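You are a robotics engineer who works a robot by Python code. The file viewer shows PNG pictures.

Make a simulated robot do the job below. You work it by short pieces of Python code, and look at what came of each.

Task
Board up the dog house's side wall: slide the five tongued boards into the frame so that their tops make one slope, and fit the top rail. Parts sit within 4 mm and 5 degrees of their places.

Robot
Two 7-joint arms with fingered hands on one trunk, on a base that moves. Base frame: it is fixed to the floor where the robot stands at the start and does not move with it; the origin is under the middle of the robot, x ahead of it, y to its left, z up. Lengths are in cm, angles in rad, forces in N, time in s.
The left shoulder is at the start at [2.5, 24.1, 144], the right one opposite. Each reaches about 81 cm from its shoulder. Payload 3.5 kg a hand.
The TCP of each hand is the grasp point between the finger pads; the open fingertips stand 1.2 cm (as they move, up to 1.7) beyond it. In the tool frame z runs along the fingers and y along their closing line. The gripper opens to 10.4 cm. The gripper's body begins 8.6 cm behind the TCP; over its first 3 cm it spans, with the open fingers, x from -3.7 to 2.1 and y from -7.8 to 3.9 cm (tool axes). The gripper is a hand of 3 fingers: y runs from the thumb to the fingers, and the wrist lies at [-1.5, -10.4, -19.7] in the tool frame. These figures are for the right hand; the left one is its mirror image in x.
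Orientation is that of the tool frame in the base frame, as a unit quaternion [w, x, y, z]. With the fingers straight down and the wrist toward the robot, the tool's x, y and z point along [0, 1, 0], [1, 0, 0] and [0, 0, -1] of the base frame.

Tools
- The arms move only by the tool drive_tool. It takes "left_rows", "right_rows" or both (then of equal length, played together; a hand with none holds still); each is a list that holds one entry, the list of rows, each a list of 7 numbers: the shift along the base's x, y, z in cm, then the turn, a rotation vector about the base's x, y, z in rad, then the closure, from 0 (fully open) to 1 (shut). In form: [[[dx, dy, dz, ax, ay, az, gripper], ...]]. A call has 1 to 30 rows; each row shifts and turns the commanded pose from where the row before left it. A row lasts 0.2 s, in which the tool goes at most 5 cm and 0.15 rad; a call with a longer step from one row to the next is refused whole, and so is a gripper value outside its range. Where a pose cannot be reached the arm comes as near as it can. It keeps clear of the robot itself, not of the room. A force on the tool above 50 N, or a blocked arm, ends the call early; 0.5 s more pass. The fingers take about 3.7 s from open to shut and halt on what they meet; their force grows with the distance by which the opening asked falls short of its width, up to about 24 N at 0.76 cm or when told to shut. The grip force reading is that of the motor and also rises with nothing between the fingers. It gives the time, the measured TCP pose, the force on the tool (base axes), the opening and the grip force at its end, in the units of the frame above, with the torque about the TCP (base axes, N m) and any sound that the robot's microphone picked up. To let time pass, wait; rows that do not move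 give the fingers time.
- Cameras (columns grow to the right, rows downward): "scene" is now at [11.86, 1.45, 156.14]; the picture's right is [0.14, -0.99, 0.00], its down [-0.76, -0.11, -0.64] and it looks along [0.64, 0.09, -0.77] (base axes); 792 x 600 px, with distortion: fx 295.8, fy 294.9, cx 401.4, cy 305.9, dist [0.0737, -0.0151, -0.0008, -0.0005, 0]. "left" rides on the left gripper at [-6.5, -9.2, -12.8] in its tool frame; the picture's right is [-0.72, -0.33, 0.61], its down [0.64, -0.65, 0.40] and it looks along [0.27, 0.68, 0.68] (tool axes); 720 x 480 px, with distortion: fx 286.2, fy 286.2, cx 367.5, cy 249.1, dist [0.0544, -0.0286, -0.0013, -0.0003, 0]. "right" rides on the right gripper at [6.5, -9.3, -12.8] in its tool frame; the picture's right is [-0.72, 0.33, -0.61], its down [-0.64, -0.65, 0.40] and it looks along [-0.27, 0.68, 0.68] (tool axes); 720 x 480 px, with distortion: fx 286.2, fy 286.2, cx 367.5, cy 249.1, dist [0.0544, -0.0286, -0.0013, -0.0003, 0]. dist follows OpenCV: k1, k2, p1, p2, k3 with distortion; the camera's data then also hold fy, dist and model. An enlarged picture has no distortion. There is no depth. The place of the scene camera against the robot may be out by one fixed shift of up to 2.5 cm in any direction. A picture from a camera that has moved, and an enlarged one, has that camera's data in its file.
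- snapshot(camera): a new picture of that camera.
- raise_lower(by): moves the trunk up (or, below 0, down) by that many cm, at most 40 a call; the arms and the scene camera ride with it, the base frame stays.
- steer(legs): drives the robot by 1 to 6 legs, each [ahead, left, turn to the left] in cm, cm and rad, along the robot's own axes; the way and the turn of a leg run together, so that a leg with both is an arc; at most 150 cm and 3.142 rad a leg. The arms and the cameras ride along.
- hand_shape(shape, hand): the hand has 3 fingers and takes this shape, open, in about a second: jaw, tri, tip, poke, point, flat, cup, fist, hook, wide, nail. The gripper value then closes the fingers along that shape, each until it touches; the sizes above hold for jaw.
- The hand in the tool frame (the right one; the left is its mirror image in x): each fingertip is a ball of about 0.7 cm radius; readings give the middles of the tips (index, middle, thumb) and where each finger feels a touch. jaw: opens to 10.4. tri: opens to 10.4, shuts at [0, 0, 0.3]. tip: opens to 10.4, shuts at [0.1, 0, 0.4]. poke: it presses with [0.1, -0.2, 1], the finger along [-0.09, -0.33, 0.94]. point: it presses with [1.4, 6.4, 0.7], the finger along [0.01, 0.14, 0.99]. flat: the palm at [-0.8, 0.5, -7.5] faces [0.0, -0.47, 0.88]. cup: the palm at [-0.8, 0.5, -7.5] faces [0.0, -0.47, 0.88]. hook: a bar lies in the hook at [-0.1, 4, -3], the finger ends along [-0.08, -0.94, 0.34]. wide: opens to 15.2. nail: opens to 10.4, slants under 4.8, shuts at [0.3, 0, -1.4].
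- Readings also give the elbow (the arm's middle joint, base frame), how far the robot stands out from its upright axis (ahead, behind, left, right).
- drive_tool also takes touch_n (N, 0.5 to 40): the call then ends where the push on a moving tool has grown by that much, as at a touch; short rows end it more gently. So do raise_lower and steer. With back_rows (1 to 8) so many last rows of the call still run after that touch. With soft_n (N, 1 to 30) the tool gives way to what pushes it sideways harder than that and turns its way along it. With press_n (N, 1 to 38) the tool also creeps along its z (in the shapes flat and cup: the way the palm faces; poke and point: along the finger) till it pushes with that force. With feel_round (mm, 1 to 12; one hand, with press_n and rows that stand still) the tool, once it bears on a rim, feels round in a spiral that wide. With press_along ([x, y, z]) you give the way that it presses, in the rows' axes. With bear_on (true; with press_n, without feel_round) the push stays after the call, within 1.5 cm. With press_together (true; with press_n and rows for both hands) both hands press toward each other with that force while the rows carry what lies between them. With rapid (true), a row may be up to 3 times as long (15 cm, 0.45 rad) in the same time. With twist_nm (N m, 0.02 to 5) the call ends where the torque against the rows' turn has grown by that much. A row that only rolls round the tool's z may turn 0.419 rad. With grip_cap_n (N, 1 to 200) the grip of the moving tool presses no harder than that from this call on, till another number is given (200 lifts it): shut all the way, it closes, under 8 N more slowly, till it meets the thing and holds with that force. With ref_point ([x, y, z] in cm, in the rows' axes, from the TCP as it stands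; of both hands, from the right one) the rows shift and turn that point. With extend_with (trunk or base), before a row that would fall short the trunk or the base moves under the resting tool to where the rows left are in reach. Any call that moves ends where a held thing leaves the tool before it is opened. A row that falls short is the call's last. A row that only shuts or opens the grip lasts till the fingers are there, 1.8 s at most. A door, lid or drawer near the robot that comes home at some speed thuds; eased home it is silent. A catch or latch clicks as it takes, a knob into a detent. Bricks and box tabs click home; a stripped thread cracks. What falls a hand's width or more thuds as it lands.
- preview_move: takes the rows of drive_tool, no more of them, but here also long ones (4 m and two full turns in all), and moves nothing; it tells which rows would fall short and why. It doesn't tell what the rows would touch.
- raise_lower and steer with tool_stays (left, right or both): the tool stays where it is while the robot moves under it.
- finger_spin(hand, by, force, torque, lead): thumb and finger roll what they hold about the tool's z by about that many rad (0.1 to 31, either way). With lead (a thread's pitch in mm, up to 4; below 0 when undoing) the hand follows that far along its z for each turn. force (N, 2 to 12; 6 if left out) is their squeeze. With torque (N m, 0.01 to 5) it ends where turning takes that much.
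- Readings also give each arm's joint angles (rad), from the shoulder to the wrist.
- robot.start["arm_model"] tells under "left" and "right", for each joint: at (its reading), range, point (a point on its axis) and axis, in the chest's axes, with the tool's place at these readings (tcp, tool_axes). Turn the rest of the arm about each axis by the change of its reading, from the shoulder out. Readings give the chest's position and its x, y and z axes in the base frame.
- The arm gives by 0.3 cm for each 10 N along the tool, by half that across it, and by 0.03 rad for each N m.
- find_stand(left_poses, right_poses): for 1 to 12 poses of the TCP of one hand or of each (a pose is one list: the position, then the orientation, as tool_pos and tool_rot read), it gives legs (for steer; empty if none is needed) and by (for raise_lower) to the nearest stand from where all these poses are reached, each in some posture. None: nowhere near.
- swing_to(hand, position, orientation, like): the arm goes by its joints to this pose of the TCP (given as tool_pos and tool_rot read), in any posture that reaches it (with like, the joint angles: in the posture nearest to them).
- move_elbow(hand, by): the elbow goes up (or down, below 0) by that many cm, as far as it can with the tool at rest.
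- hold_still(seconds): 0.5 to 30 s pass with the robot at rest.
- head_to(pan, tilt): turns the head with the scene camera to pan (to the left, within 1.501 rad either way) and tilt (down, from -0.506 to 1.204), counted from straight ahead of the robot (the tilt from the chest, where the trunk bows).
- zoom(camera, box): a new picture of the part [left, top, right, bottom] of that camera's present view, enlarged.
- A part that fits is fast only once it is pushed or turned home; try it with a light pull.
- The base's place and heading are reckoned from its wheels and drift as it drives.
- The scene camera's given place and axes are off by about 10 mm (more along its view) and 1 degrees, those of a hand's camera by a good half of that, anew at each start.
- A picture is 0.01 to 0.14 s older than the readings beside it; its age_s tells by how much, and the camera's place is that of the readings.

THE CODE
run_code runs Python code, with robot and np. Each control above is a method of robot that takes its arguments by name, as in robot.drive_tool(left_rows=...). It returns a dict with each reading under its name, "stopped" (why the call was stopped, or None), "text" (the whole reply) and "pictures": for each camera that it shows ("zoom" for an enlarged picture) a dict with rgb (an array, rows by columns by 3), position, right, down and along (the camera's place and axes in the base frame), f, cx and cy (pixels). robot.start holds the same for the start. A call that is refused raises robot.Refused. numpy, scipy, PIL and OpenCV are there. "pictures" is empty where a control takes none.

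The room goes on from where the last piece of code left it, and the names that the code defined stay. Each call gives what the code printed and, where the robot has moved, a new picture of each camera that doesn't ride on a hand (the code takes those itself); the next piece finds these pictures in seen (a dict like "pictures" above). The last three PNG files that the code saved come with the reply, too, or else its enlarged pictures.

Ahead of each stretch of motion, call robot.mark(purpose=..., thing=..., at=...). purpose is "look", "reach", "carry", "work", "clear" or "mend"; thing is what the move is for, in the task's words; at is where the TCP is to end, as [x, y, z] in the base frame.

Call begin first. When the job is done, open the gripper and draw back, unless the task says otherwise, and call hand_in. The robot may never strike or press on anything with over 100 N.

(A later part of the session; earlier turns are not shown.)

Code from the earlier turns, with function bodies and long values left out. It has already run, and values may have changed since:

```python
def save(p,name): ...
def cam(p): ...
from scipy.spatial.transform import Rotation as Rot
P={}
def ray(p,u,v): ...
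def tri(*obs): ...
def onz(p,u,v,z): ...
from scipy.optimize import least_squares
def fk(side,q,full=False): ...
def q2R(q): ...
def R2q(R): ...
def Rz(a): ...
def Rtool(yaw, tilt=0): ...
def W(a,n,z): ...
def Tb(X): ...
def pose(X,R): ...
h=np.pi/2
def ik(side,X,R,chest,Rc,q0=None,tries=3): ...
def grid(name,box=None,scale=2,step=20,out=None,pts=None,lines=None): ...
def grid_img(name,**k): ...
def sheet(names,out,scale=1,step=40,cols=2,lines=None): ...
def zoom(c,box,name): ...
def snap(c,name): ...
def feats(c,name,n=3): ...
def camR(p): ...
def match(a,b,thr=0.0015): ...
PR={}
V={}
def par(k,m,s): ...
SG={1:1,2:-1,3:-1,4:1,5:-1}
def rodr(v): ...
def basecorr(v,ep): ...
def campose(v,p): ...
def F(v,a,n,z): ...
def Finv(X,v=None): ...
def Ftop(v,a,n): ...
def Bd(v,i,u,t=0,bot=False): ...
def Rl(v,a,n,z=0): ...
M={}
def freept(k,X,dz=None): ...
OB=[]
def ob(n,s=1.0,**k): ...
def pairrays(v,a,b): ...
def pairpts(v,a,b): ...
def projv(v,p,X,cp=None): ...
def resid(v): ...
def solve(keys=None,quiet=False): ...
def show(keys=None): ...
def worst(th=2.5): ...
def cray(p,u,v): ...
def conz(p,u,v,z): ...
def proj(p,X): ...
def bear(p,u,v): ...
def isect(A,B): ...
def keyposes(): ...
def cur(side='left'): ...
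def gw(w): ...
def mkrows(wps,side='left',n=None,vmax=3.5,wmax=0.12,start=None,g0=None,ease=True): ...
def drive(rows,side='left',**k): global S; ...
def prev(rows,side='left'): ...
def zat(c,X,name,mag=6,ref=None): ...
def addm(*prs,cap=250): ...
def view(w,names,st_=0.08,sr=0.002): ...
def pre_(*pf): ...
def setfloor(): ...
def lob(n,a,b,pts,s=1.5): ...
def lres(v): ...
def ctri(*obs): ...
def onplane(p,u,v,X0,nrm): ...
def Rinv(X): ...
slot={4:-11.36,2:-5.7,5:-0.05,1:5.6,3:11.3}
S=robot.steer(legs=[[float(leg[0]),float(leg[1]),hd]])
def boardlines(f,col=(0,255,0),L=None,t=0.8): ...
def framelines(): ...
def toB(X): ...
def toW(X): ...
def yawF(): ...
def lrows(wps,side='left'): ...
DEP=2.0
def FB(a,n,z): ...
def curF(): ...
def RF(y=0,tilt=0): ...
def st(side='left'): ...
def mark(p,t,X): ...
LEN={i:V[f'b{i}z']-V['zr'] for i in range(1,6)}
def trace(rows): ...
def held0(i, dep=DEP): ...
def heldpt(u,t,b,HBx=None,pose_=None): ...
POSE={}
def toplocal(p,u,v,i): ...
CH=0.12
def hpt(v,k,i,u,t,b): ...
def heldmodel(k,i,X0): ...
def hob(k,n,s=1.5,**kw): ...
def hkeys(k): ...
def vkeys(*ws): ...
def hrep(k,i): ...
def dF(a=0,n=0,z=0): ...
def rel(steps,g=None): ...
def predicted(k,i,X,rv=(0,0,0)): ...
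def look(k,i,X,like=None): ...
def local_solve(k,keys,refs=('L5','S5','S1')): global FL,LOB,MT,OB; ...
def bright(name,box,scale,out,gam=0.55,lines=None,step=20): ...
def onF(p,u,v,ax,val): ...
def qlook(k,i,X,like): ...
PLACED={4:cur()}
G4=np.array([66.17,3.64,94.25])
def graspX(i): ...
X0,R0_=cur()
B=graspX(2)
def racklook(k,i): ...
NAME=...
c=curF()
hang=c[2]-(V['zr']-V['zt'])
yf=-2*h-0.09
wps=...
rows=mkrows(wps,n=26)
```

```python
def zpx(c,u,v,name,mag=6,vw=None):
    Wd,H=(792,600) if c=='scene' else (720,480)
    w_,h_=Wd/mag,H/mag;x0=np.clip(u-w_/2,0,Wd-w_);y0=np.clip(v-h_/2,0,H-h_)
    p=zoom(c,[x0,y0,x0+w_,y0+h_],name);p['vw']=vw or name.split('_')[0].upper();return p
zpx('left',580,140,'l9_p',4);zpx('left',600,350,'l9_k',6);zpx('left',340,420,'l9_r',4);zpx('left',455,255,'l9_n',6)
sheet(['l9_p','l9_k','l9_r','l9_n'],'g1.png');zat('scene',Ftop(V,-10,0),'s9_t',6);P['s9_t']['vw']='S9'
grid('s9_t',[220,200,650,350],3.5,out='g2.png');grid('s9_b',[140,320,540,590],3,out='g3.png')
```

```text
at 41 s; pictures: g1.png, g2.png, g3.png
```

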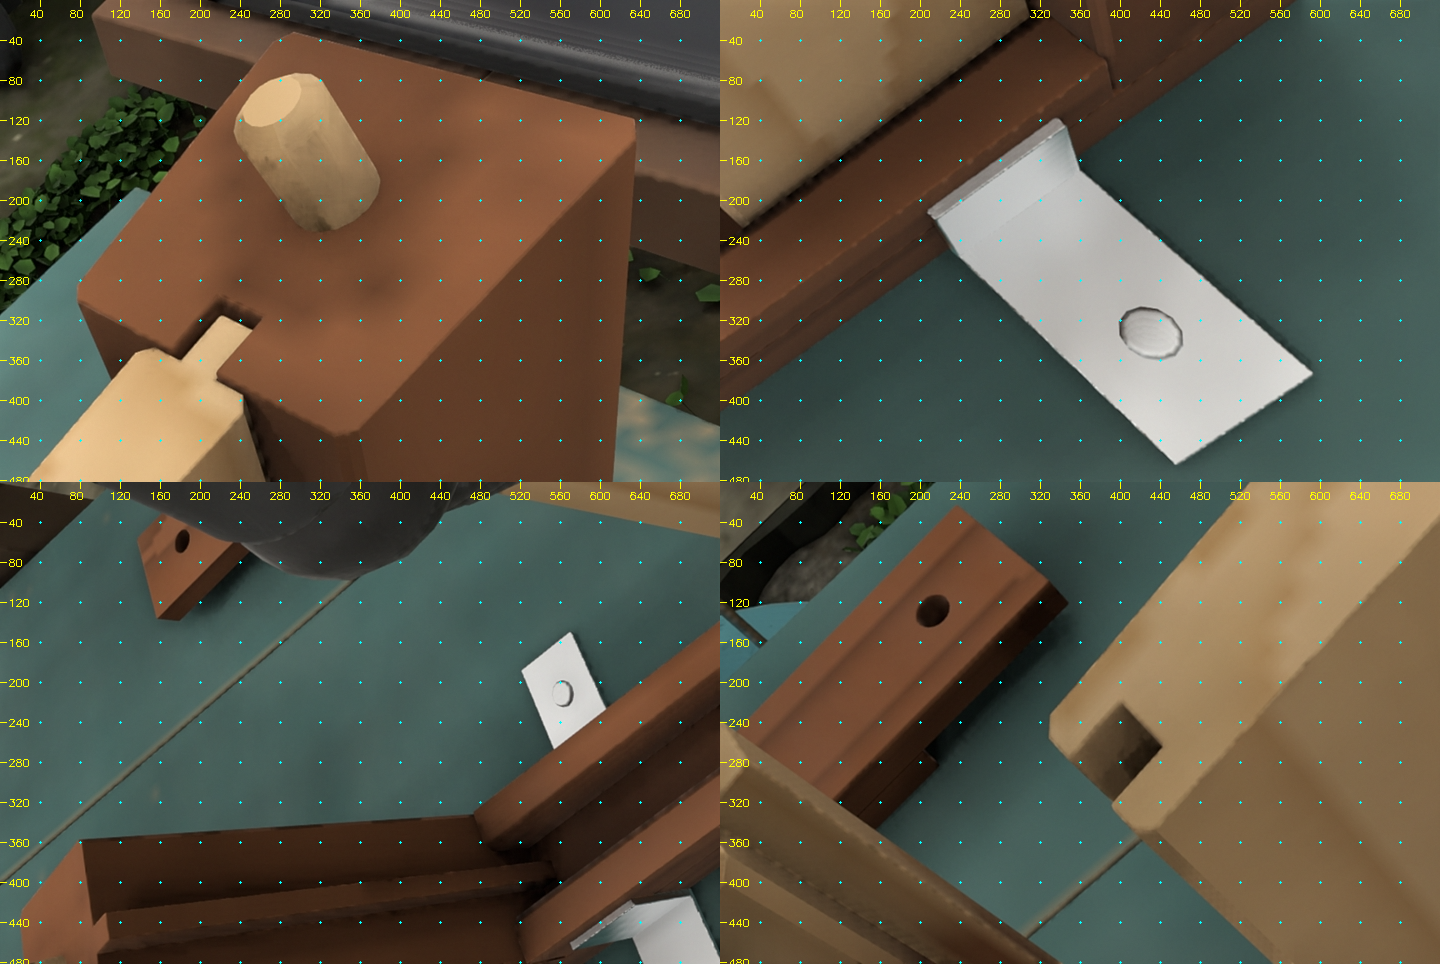

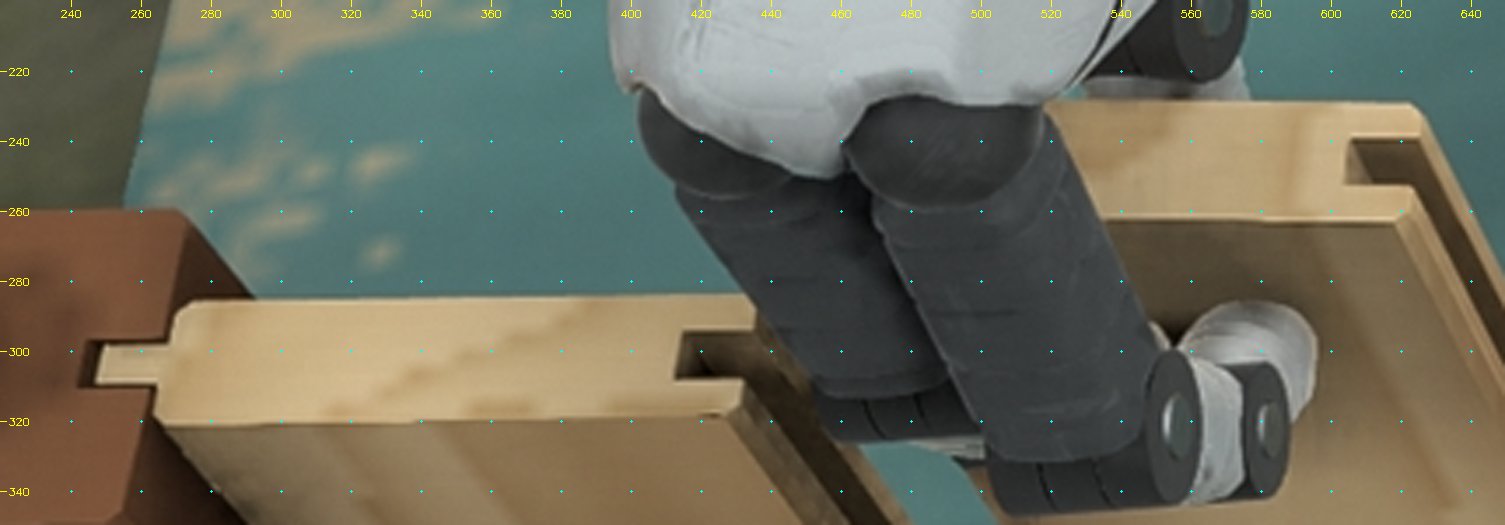

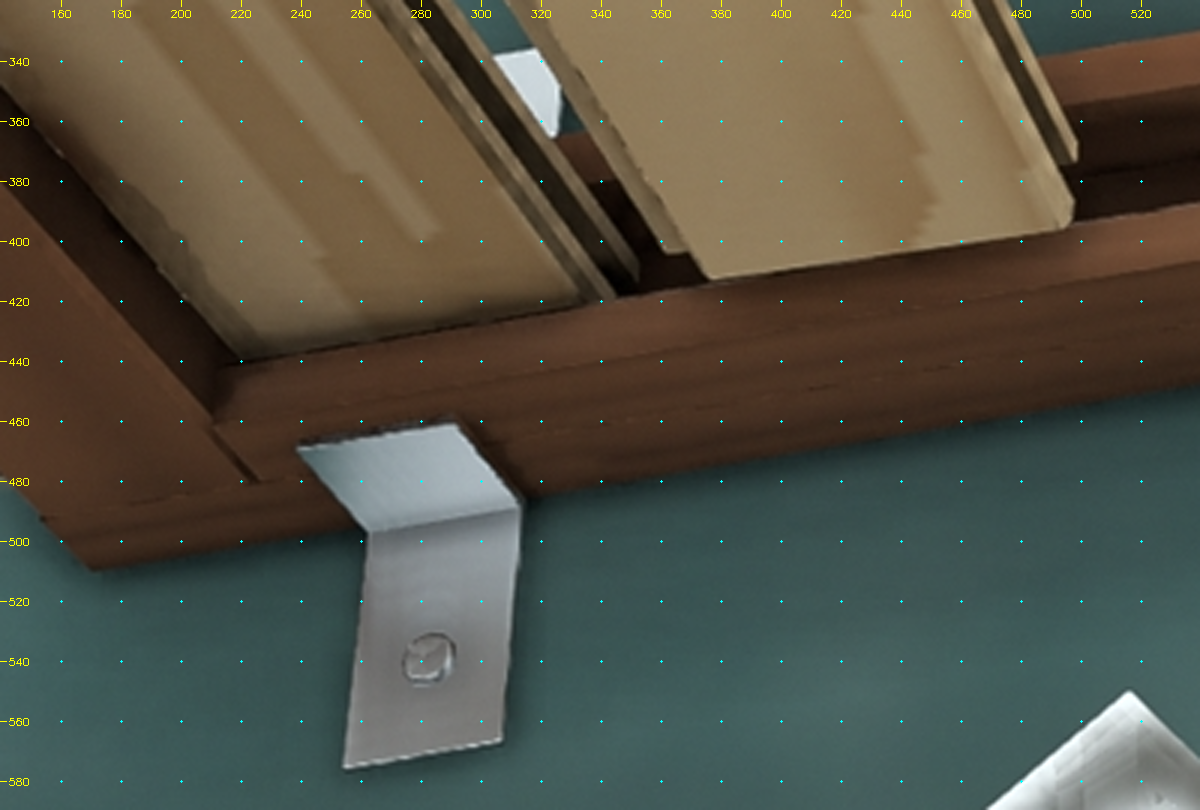

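```python
heldmodel('p4',4,[-11.35,0,25])
ob('l9_p',6,Lon=(288,29),Lof=(642,119),Lif=(347,444),Lin=(71,296),Lg=(242,306.5));ob('l9_p',2,Ld=(272,102))
hob('p4','l9_p',3,tttn=(221,316),tttf=(253,330))
ob('l9_k',2,k8=(593,373),k7=(456,464));ob('l9_r',1.5,k2=(570,150),k1=(521,189),railRh=(182,59),railRf=(157,137));ob('l9_r',4,Rt=(108,449))
ob('l9_n',2,railLh=(212,128.5),railLn=(237,23),railLf=(329,100));hob('p4','l9_n',2.5,tgbn=(403,222),tgbf=(442,265),tgmn=(354,277),tgmf=(392,322))
hob(9,'l9_c',3,tttn=(481,155),tttf=(502,183));lob('l9_c','h9tRn','h9tLn',[(240,398),(405,178)],3);lob('l9_c','h9tRf','h9tLf',[(330,474),(480,287)],3)
hob(9,'l9_a',2,bLf=(444,137),bRf=(257,271),bttf=(456,96))
hob('p4','s9_t',1,tttf=(249.5,298),tttn=(247,309),tgbf=(415,294),tgbn=(412.5,308),tgmn=(432.5,308));ob('s9_t',1.5,Lg=(243.5,303.5))
hob(9,'s9_t',1,tgbf=(606,239),tgbn=(604,252),tgmf=(625.5,239),tgmn=(623.5,252.5));lob('s9_t','h9tRf','h9tLf',[(520,228.5),(622,229)],0.8);lob('s9_t','h9tRn','h9tLn',[(535,262),(618,263)],0.8)
hob(9,'s9_b',1,bLn=(377,413),bRn=(494,396),bttn=(361,404.5),bgmf=(498,374));ob('s9_b',1,k5=(307.5,566.5),k6=(254,576),Lbase=(170,510))
# board sizes free in the held model too
def heldmodel(k,i,X0):
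    for j in range(3): par(f'h{k}t{j}',X0[j],1.0);par(f'h{k}r{j}',0,0.15)
    for b,Bn in ((0,'t'),(1,'b')):
        for s,Sn in ((1,'n'),(-1,'f')):
            for nm,u,t in (('gb',lambda v:-v['w']/2+v['gd'],.32),('gm',lambda v:-v['w']/2,.32),('R',lambda v:-v['w']/2+CH,.79),('L',lambda v:v['w']/2-CH,.79),('tt',lambda v:v['w']/2+v['tl'],.245),('tr',lambda v:v['w']/2,.245),('Rc',lambda v:-v['w']/2,.79-CH),('Lc',lambda v:v['w']/2,.79-CH)):
                M[f'h{k}{Bn}{nm}{Sn}']=lambda v,u=u,t=t*s,b=b:hpt(v,k,i,u(v),t,b)
for k,i in ((5,4),(6,4),(9,2),('p4',4)): heldmodel(k,i,[V[f'h{k}t{j}'] for j in range(3)])
PR['tl']=(0.6,0.1);PR['gd']=(0.68,0.1)
def presolve(keys,k):
    O=[o for o in OB if o[0].split('_')[0][1:]==str(k)];m=np.array([V[a] for a in keys]);s=np.array([PR[a][1] for a in keys])
    def fun(x):
        v=dict(V);v.update(zip(keys,m+s*x));return np.r_[np.concatenate([(projv(v,P[n],M[a](v))[0]-[u,vv])/sg for n,a,u,vv,sg in O]),x]
    V.update(zip(keys,m+s*least_squares(fun,np.zeros(len(keys))).x))
presolve(hkeys(9)+hkeys('p4')+vkeys('L9','S9'),9)
solve();worst();hrep(9,2);hrep('p4',4);show(vkeys('L9','S9','left')+['w','tl','gd','g','pw','pd','H','sl','daL','daR','dh','rh']);st()
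```

```text
cost 240.62614294370437 5846
h9t0 -3.524(0.030), h9t1 -0.168(0.024), h9t2 27.017(0.054), h9r0 -0.035(0.001), h9r1 0.003(0.001), h9r2 -0.019(0.005)
tongue top [-6.91 -0.07 27.88]
groove top [-0.75 -0.25 26.31]
tongue bottom [-6.99 -0.86  5.71]
groove bottom [-0.83 -0.98  5.69]
hp4t0 -11.354(0.032), hp4t1 0.041(0.022), hp4t2 24.919(0.055), hp4r0 0.083(0.044), hp4r1 0.006(0.007), hp4r2 -0.027(0.011)
tongue top [-14.74   0.06  25.79]
groove top [-8.58  0.02 24.21]
tongue bottom [-14.85   2.01   2.29]
groove bottom [-8.68  1.85  2.25]
L9_t0 -0.219(0.307), L9_t1 -0.659(0.251), L9_t2 -0.056(0.123), L9_r0 -0.002(0.002), L9_r1 0.002(0.002), L9_r2 -0.001(0.002), S9_t0 -0.001(0.046), S9_t1 0.005(0.047), S9_t2 -0.011(0.047), S9_r0 0.000(0.001), S9_r1 -0.000(0.001), S9_r2 -0.000(0.001), left_t0 -0.500(0.188), left_t1 -0.416(0.162), left_t2 0.275(0.182), left_r0 -0.006(0.003), left_r1 -0.000(0.002), left_r2 -0.015(0.003), w 5.553(0.021), tl 0.615(0.017), gd 0.672(0.010), g 14.199(0.027), pw 3.349(0.014), pd 3.924(0.022), H 22.178(0.043), sl 0.250(0.001), daL 16.171(0.036), daR 15.887(0.034), dh 1.889(0.027), rh 16.525(0.032)
t 40.6 stop None | F [-3.7  -0.08 25.06] yaw -3.228 z [-0.005 -0.004 -1.   ] | f(a,n,z) [ 0.3 -0.1 -0.6] tq [ 0.01 -0.03  0.  ] w 1.2 gf 23.9 q [0.009, 1.197, -0.442, 1.178, 1.67, -1.609, -2.681]
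    left_touch [[-0.51, 0.47, 0.19], [1.04, 0.37, 0.43], [0.01, -1.12, 0.18]]
at 41 s; pictures: none, as the robot has not moved
```

```python
def corr(k,tgt,rt=(0,0,0)):
    t=np.array([V[f'h{k}t{j}'] for j in range(3)]);Rb=rodr([V[f'h{k}r{j}'] for j in range(3)]);Rt=rodr(rt)
    d=np.array(tgt)-t+(Rt-Rb)@np.array([0,0,-2.]);return d,Rot.from_matrix(Rt@Rb.T).as_rotvec()
d,rv=corr(9,[-4.3,0.01,LEN[2]+5.0]);print(d,rv)
drive(rel([(*d,rv,3),(-0.3,0,-2.5,None,6)]),touch_n=4)
def lookB(k,i,X,like,nb):
    predicted(k,i,X);snap('left',f'l{k}');hp=lambda u,t,b:hpt(V,k,i,u,t,b)
    view(f'L{k}',[f'l{k}'],0.4,0.005)
    for a,b in zip(vkeys(f'L{k}'),vkeys(like)): V[a]=V[b];PR[a]=(V[b],0.25 if '_t' in a else 0.003)
    r=f'l{k}'
    zat('left',hp(2,-1,1),r+'_a',4,r);zat('left',hp(3,0,0),r+'_c',4,r);zat('left',M['Ld'](V)-[0,0,1.5],r+'_p',3.5,r);zat('left',M['k7'](V),r+'_k',6,r);zat('left',M['k1'](V),r+'_r',4,r)
    zat('scene',hp(0,0,1)+[0,0,7],f's{k}_b',6)
    for n in pre_(r): P[n]['vw']=f'L{k}'
    view(f'S{k}',pre_(f's{k}'),0.05,0.001);POSE[k]=cur()
    return framelines()+boardlines(hp,(255,0,0),1)
LN=lookB(10,2,[-4.6,0,LEN[2]+2.5],'L9','p4')
sheet(['l10_a','l10_c','l10_p','l10_r'],'g1.png');sheet(['l10_a','l10_c','l10_k','l10'],'g2.png',lines=LN);grid('s10_b',[140,100,540,560],2.5,out='g3.png')
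```

```text
[-0.768  0.249 -0.688] [ 0.035 -0.003  0.019]
t 42.9 stop None | F [-4.9   0.41 21.7 ] yaw -3.211 z [-0.001  0.034 -0.999] | f(a,n,z) [ 0.7 -0.3  0.1] tq [ 0.03  0.02 -0.03] w 1.2 gf 23.9 q [0.019, 1.131, -0.459, 1.073, 1.618, -1.545, -2.744]
    left_touch [[-0.51, 0.47, 0.18], [0.99, 0.43, 0.45], [0.01, -1.12, 0.16]]
at 43 s; pictures: scene, g1.png, g2.png, g3.png
```

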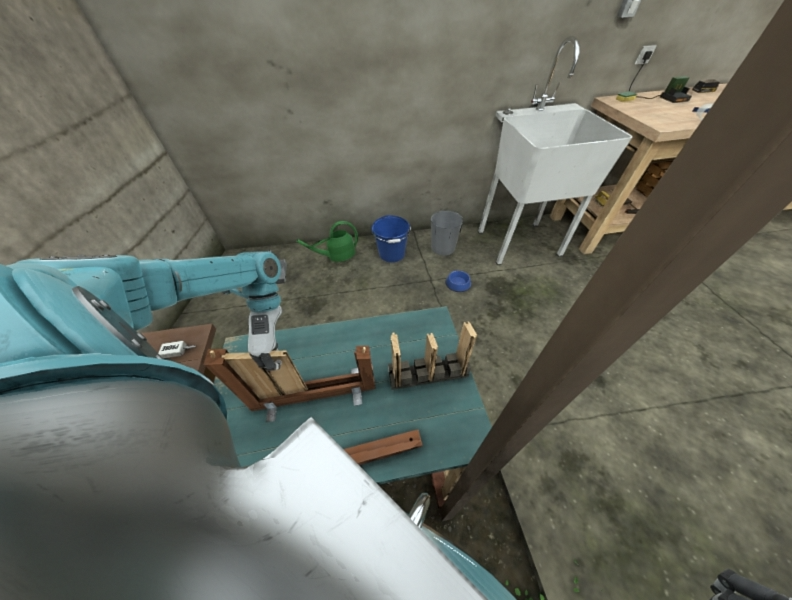

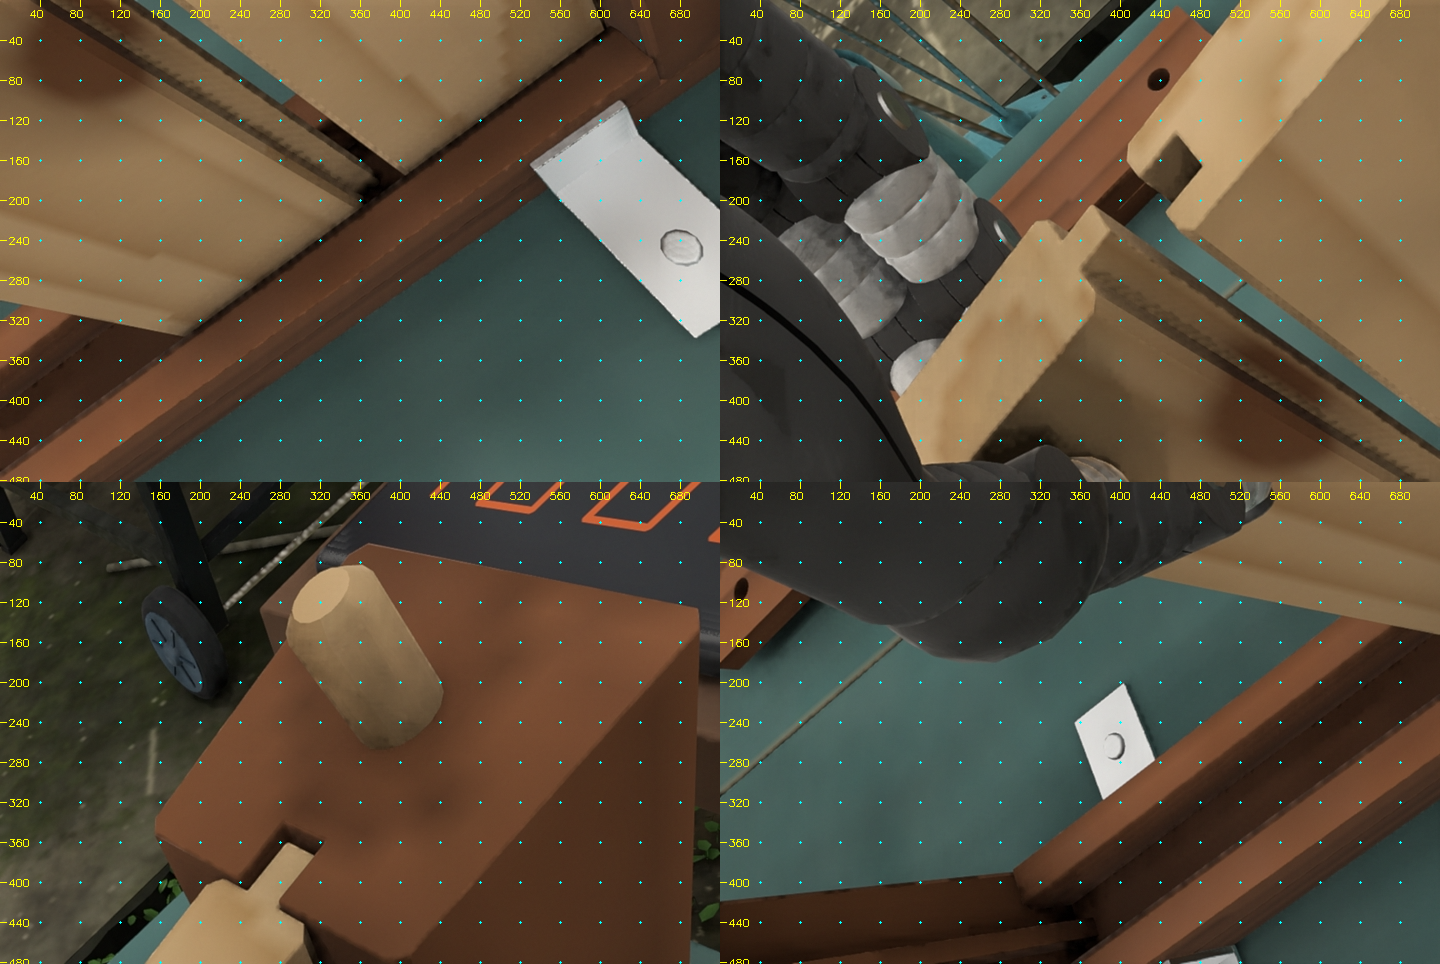

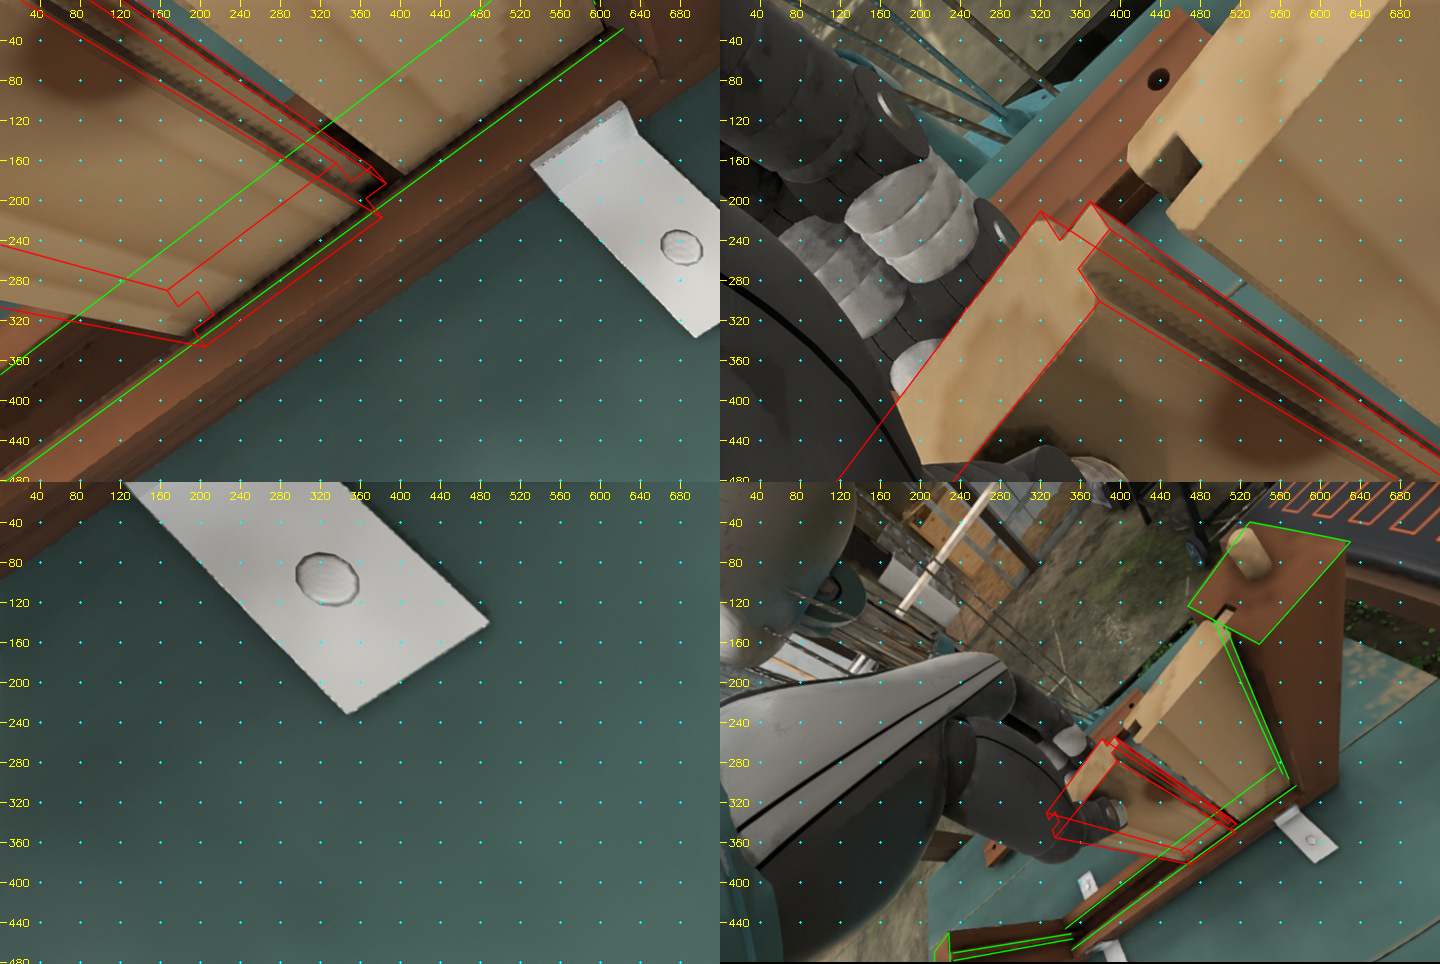

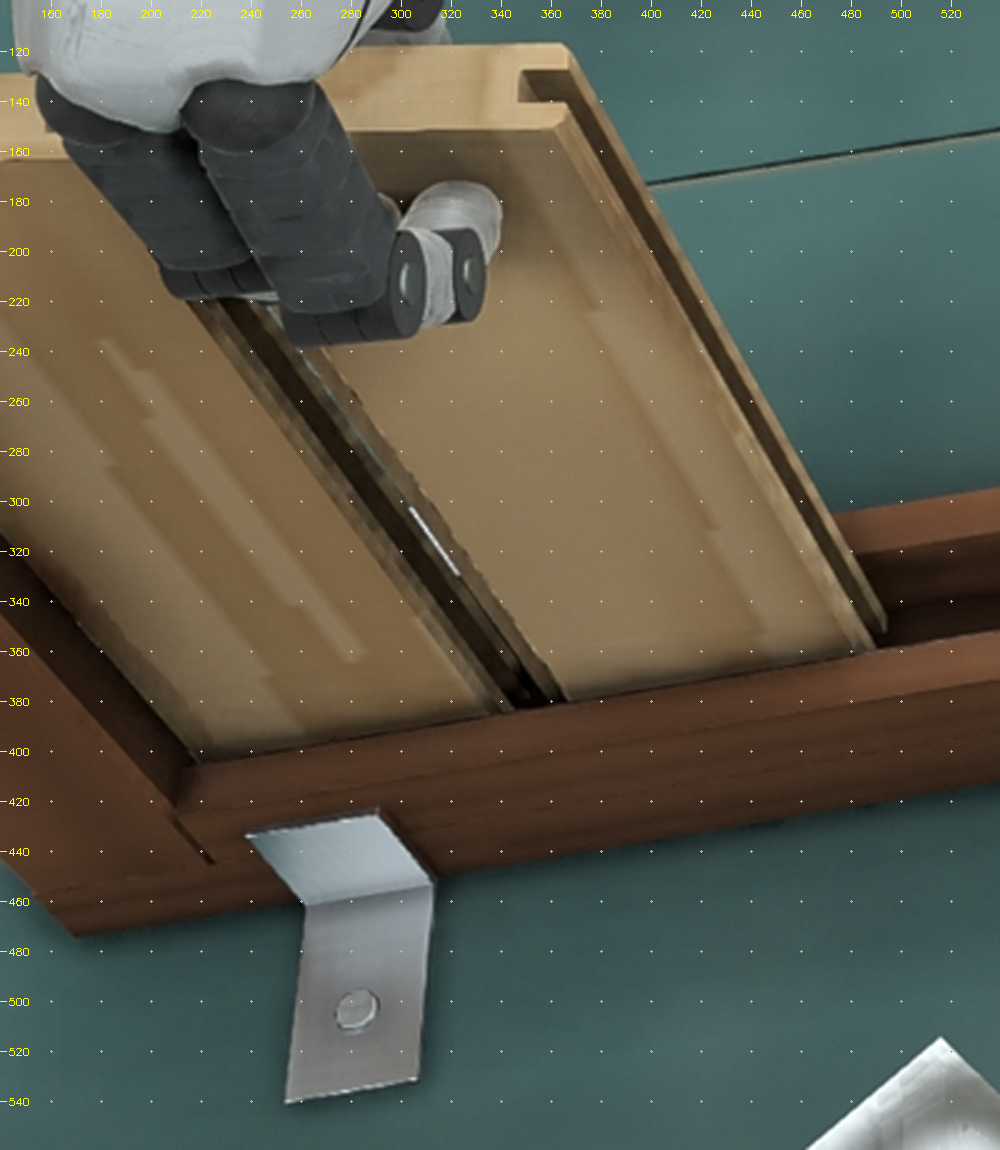

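```python
def lsolve(k,extra=()):
    keys=hkeys(k)+[a for a in vkeys(f'L{k}',f'S{k}') if a in PR]+list(extra);presolve(keys,k);local_solve(k,keys)
ob('l10_p',2,Ld=(321,114));hob('p4','l10_p',3,tttn=(287,360),tttf=(316,373))
ob('l10_k',2,k7=(347,232),k8=(490,140));ob('l10_r',1.5,k2=(405,202),k1=(354,241),railRh=(21,107))
hob('p4','l10_c',2,tgbn=(457,132),tgbf=(483,165),tgmn=(423,180),tgmf=(447,212));ob('l10_c',2,railLh=(438.5,79.5))
hob(10,'l10_c',2,tttn=(373,205),tttf=(390,228));lob('l10_c','h10tRn','h10tLn',[(178,398),(313,223)],2);lob('l10_c','h10tRf','h10tLf',[(253,458),(374,309)],2)
hob(10,'l10_a',2,bLf=(371,205),bRf=(187,337))
hob(10,'s10_b',1,tgbf=(348.5,127.5),tgbn=(346.5,140.5),tgmf=(367.5,127),tgmn=(365.5,140.5),bgmf=(493.5,353));lob('s10_b','h10tRf','h10tLf',[(284,117.5),(364,117)],0.8);lob('s10_b','h10tRn','h10tLn',[(278,151),(360,151)],0.8)
ob('s10_b',1,k5=(307,531),k6=(253.5,540.5),Lbase=(170,474.5))
lsolve(10);hrep(10,2)
```

```text
cost 16.91739968405091 76
cost 16.917399680167474 76
l10_a h10bLf [-0.357 10.875]
l10_a h10bRf [13.761  0.02 ]
h10t0 -4.602(0.019), h10t1 0.042(0.020), h10t2 23.791(0.030), h10r0 -0.005(0.002), h10r1 -0.000(0.002), h10r2 -0.010(0.007)
tongue top [-7.99  0.08 24.64]
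groove top [-1.83  0.01 23.1 ]
tongue bottom [-7.98 -0.04  2.46]
groove bottom [-1.82 -0.1   2.46]
at 43 s; pictures: none, as the robot has not moved
```

```python
mark('work',NAME[2],cur()[0]+dF(-1.2,0,-0.3))
drive(rel([(-0.4,-0.04,0,(0,0,0.005),2),(-1.0,0,0,None,6),(0,0,0,None,3)]),touch_n=5)
def check(k,i,a):
    zat('left',Ftop(V,a-2.8,0),f'l{k}_c',3);zat('left',F(V,a-2.8,0,4),f'l{k}_a',3);zat('scene',F(V,a-3,0,14),f's{k}_b',6);snap('left',f'l{k}')
    sheet([f'l{k}_c',f'l{k}_a',f's{k}_b',f'l{k}'],'g1.png',step=0)
check(11,2,-5.8)
```

```text
t 45.3 stop None | F [-6.08  0.26 21.87] yaw -3.211 z [ 0.001  0.035 -0.999] | f(a,n,z) [ 2.5 -0.6 -1.3] tq [-0.    0.04  0.06] w 1.2 gf 24.2 q [-0.017, 1.148, -0.447, 1.065, 1.635, -1.531, -2.773]
    left_touch [[-0.49, 0.47, 0.24], [0.91, 0.43, 0.47], [-0.04, -1.11, 0.15]]
at 45 s; pictures: scene, g1.png
```

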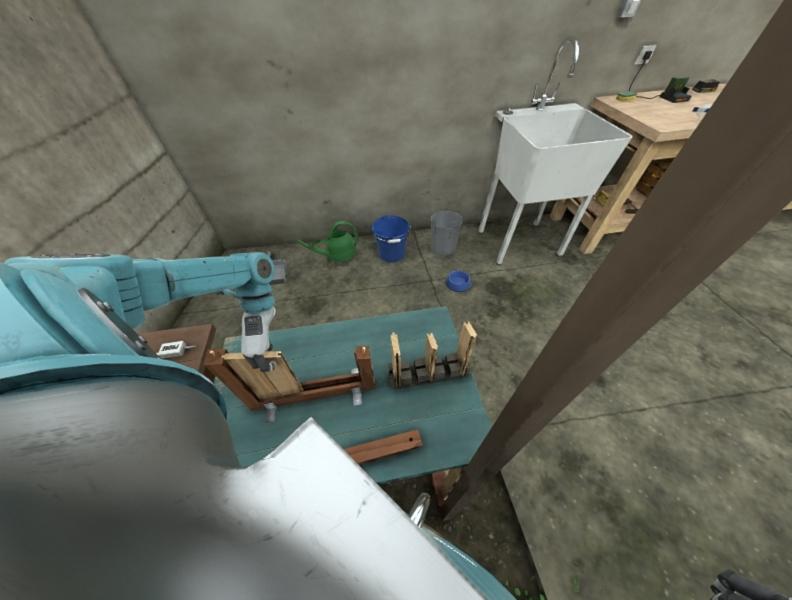

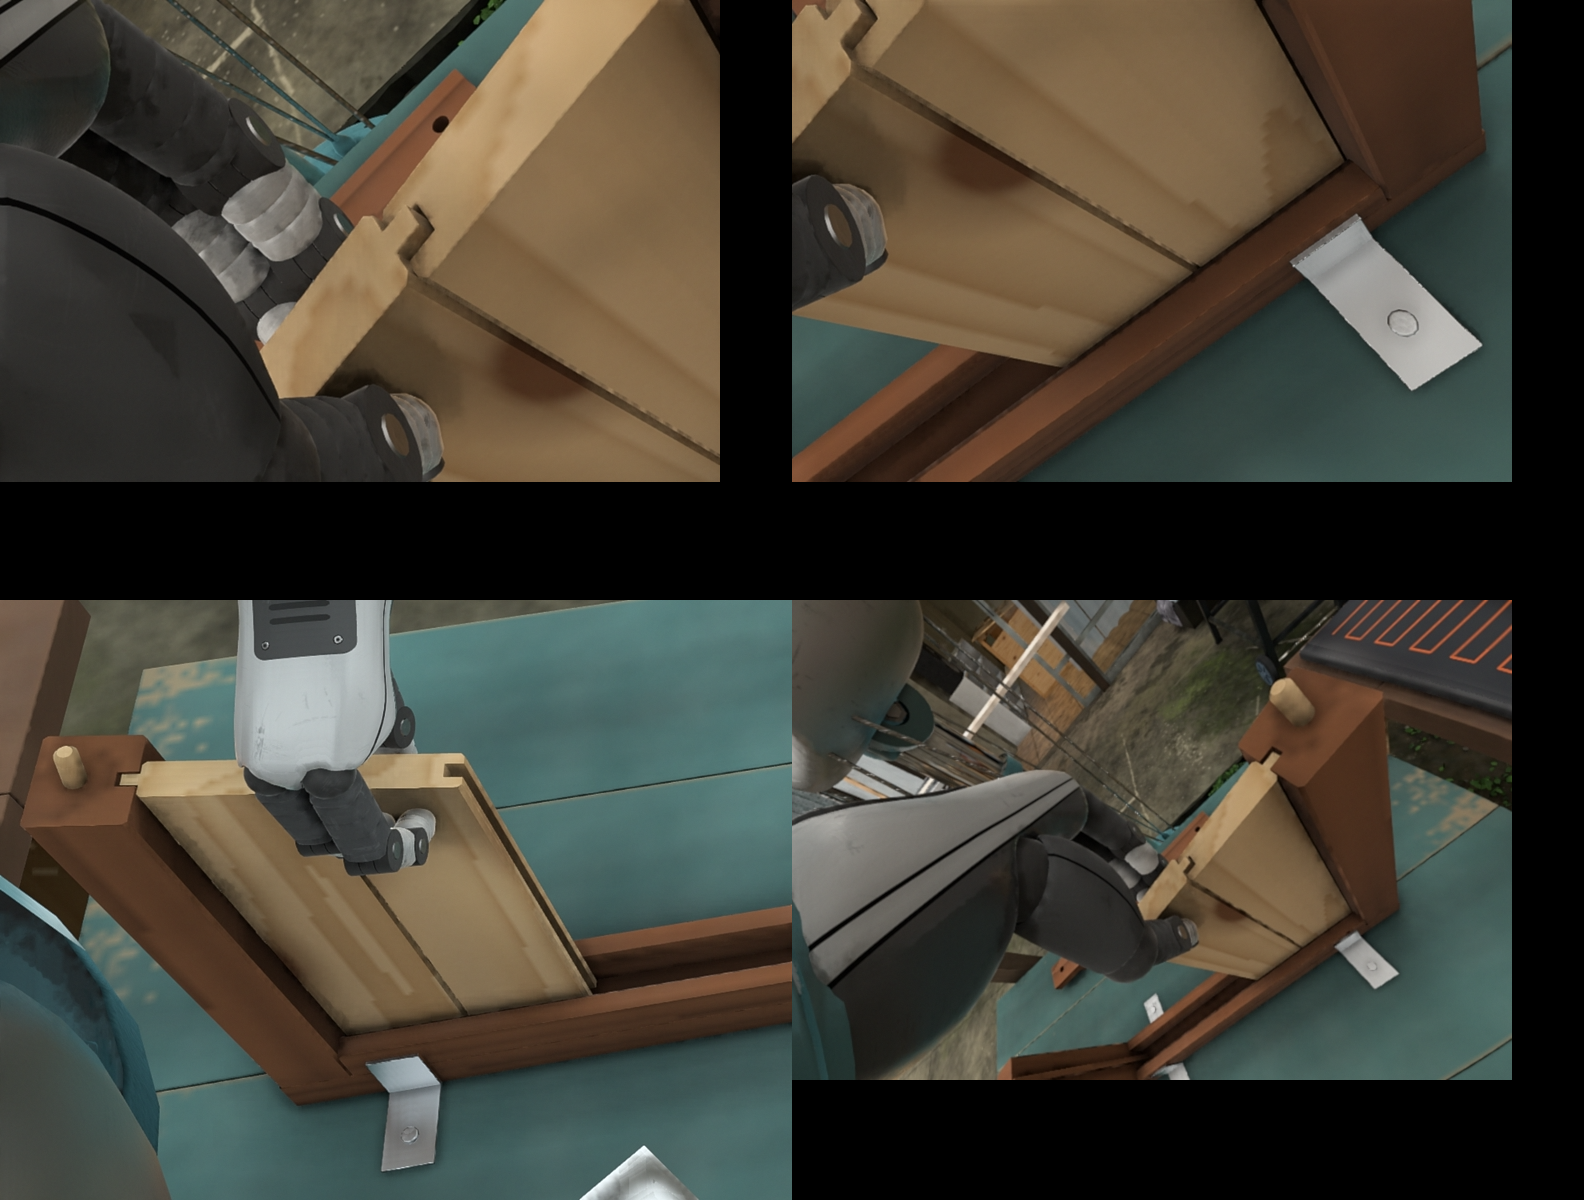

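```python
drive(rel([(0,0,-0.6,None,4),(0,0,0,None,2)]),touch_n=6)
PLACED[2]=cur()
def viewshift(name,obs):
    p=P[name];o,R=campose(V,p)
    def fun(x): return np.r_[np.concatenate([(projv(V,p,M[a](V),(o+dF(*x),R))[0]-uv)/2 for a,uv in obs.items()]),x/0.5]
    s=least_squares(fun,np.zeros(3));return s.x,np.abs(s.fun).max()
print(viewshift('l3_h',dict(G4=(405,166),T5=(385,33),T3=(637,404))))
print(viewshift('l8_h',dict(T2=(394,88),T3=(413,34),G1=(597,386))))
print(Finv(toW(G4)))
```

```text
t 47.0 stop stopped in row 6 (left hand): the force on the tool changed by as much as was asked; the commanded pose now lies on the row's line, as far along as the tool got | F [-6.16  0.32 21.59] yaw -3.208 z [ 0.004  0.038 -0.999] | f(a,n,z) [ 3.4 -0.6  4. ] tq [ 0.04 -0.    0.02] w 1.24 gf 23.7 q [-0.014, 1.14, -0.447, 1.054, 1.632, -1.525, -2.777]
    left_touch [[-0.66, 0.43, 0.22], [0.66, 0.47, 0.24], [0.04, -1.2, 0.19]]
    stopped in row 6 (left hand) the force on the tool changed by as much as was asked; the commanded pose now lies on the row's line, as far along as the tool got
(array([0.1  , 0.011, 0.05 ]), np.float64(1.2416767851016175))
(array([ 0.13 , -0.17 , -0.091]), np.float64(1.2509221048051593))
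[39.053 -0.227 22.026]
at 47 s; pictures: scene
```

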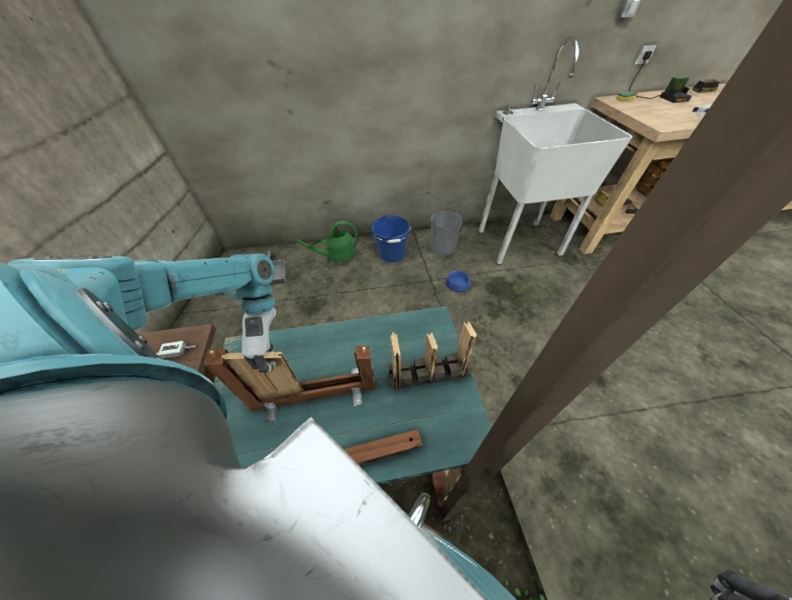

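```python
def graspX(i): return toB(Bd(V,i,0))+dF(-0.2,0.1,-DEP)
def release_and_reach(i0,i,k,op=3.0):
    X0,R0_=cur();y0=0 if SG[i0]>0 else -2*h;sgn=np.sign(-h-y0)
    mark('clear',NAME[i0],X0+[0,0,7])
    drive([[0,0,0,0,0,0,gw(op)]])
    X0,R0_=cur();B=graspX(i);c=curF();b=Finv(toW(B));zt_=max(b[2]+7,24)
    wps=[(X0+dF(0.1,0,5.5),None,None),(X0+dF(4,0,7.5),RF(y0+sgn*0.15),None),(FB(b[0]-4,b[1],zt_),RF(-h-sgn*0.1),None),(B+dF(0,0,5),RF(-h),None)]
    rows=mkrows(wps)+rel([(0,0,-4.2,None,3),(0,0,-0.8,None,1)])
    t=robot.preview_move(left_rows=[rows])['text'];print(t.split('\n')[0])
    if 'short' in t: return
    mark('reach',NAME[i],B);drive(rows);print(curF()-Finv(toW(B)));racklook(k,i)
release_and_reach(2,5,12)
```

```text
t 48.5 stop None | F [-6.25  0.25 21.52] yaw -3.211 z [ 0.003  0.036 -0.999] | f(a,n,z) [ 0.8 -0.3  0.4] tq [-0.02 -0.01  0.01] w 3.15 gf 0.1 q [-0.01, 1.138, -0.449, 1.051, 1.628, -1.527, -2.779]
every row is in reach
t 54.1 stop None | F [44.35  0.41 19.12] yaw -1.569 z [-0.001 -0.004 -1.   ] | f(a,n,z) [-0.4  0.3 -0.1] tq [-0.02 -0.02 -0.04] w 3.17 gf 0.1 q [0.742, 0.283, -0.585, 0.567, 1.187, -0.733, -0.974]
[0.154 0.009 0.036]
at 54 s; pictures: scene, g1.png
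```

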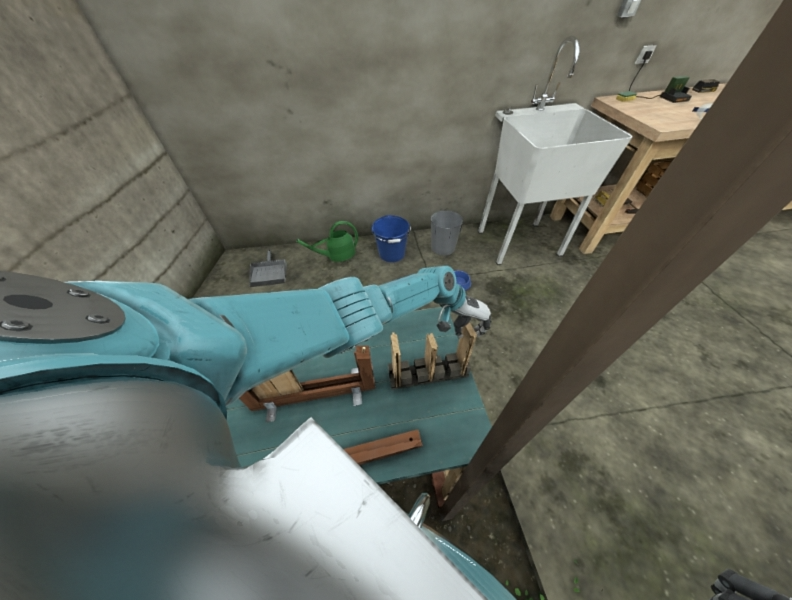

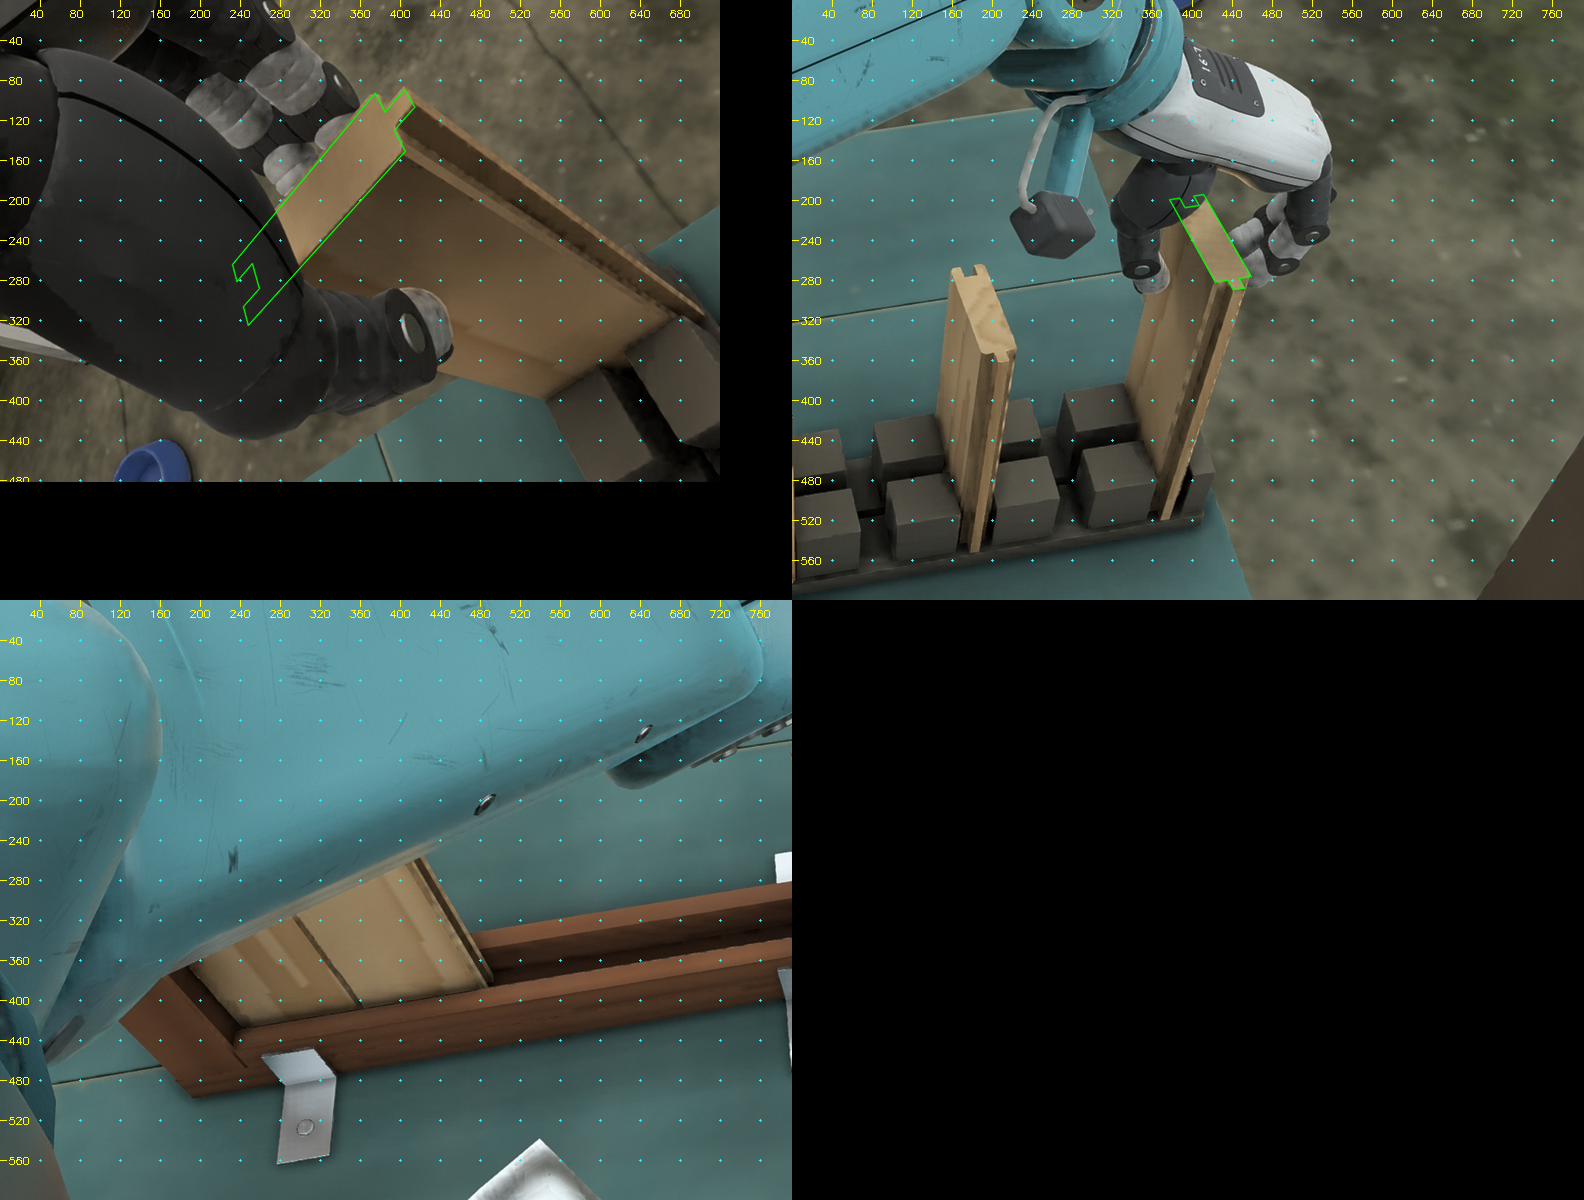

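```python
drive([[0,0,0,0,0,0,1.0]])
c=curF();hang=c[2]-(V['zr']-V['zt']);print(hang)
yf=-2*h-0.075;slot[5]=-0.2
wps=[(FB(c[0],c[1],c[2]+4.0),None,1),(FB(c[0]-0.3,c[1]-0.6,c[2]+6.2),None,1),(FB(c[0]-4,-6.5,c[2]+6.8),RF(-h-0.05),1),(FB(c[0]-11,-8.3,c[2]+6.8),RF(-h-0.3),1),(FB(15,-6.8,c[2]+6.5),RF(-h-1.15),1),(FB(6,-1.3,hang+6.8),RF(yf+0.08),1),(FB(slot[5]+1.8,0.3,hang+5.5),RF(yf),1)]
rows=mkrows(wps,n=26);t=robot.preview_move(left_rows=[rows])['text'];print(t);trace(rows)
if S['left_grasp_force']>15 and len(S.get('left_touch',[]))==3 and 'short' not in t:
    mark('carry',NAME[5],FB(slot[5],0,hang+2.2));drive(rows)
    LN=lookB(13,5,curF()+[0.25,-0.4,LEN[5]-hang],'L10','p2')
    zat('left',Ftop(V,-3.5,0),'l13_n',4,'l13')['vw']='L13'
    sheet(['l13_a','l13_c','l13_p','l13_r','l13_k','l13_n'],'g1.png');grid('s13_b',[100,80,540,480],3,out='g3.png');grid('s13_b',None,1.5,40,out='g2.png',lines=LN)
```

```text
t 56.0 stop None | F [44.31  0.42 19.11] yaw -1.569 z [-0.003 -0.001 -1.   ] | f(a,n,z) [ 0.  0. -0.] tq [-0.01 -0.01 -0.03] w 1.24 gf 24.2 q [0.742, 0.283, -0.586, 0.569, 1.185, -0.733, -0.972]
    left_touch [[-0.28, 0.57, 0.24], [1.08, 0.7, 0.35], [-0.03, -0.91, 0.2]]
17.93875122245602
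every row is in reach
left fingertips at the last pose, as now bent (base frame): [[40.6, 31.6, 95.3], [41.5, 30.5, 95.3], [42.8, 32.9, 95.4]]
[44.3  0.4 20. ] -1.57; [44.3  0.4 21.7] -1.57; [44.2  0.2 24.5] -1.57; [43.6 -1.1 25.5] -1.57; [42.3 -3.6 25.8] -1.59; [40.7 -6.1 25.9] -1.61; [38.7 -7.5 25.9] -1.67; [35.9 -8.1 25.9] -1.77; [33.3 -8.3 25.9] -1.87; [31.2 -8.5 25.9] -1.96; [29.1 -8.7 25.9] -2.05; [27.1 -8.8 25.9] -2.14; [25.1 -8.8 25.8] -2.23; [23.2 -8.7 25.8] -2.32; [21.3 -8.6 25.8] -2.41; [19.5 -8.3 25.7] -2.50; [17.7 -7.8 25.7] -2.59; [15.9 -7.2 25.6] -2.68; [14.1 -6.3 25.6] -2.77; [12.3 -5.2 25.5] -2.87; [10.3 -4.  25.3] -2.97; [ 8.4 -2.7 25.1] -3.06; [ 6.3 -1.5 24.8] -3.13; [ 4.1 -0.5 24.3] -3.18; [ 2.4  0.  23.7] -3.21; [ 1.6  0.3 23.4] -3.22; 
t 61.7 stop None | F [ 1.38  0.35 23.35] yaw -3.217 z [-0.002 -0.001 -1.   ] | f(a,n,z) [-1.2 -0.3 -1. ] tq [ 0.   -0.01  0.02] w 1.06 gf 24.2 q [0.264, 1.098, -0.651, 1.094, 1.642, -1.607, -2.615]
    left_touch [[-0.58, 0.84, 0.33], [1.13, 0.52, 0.27], [-0.07, -0.91, 0.25]]
at 62 s; pictures: scene, g1.png, g3.png, g2.png
```

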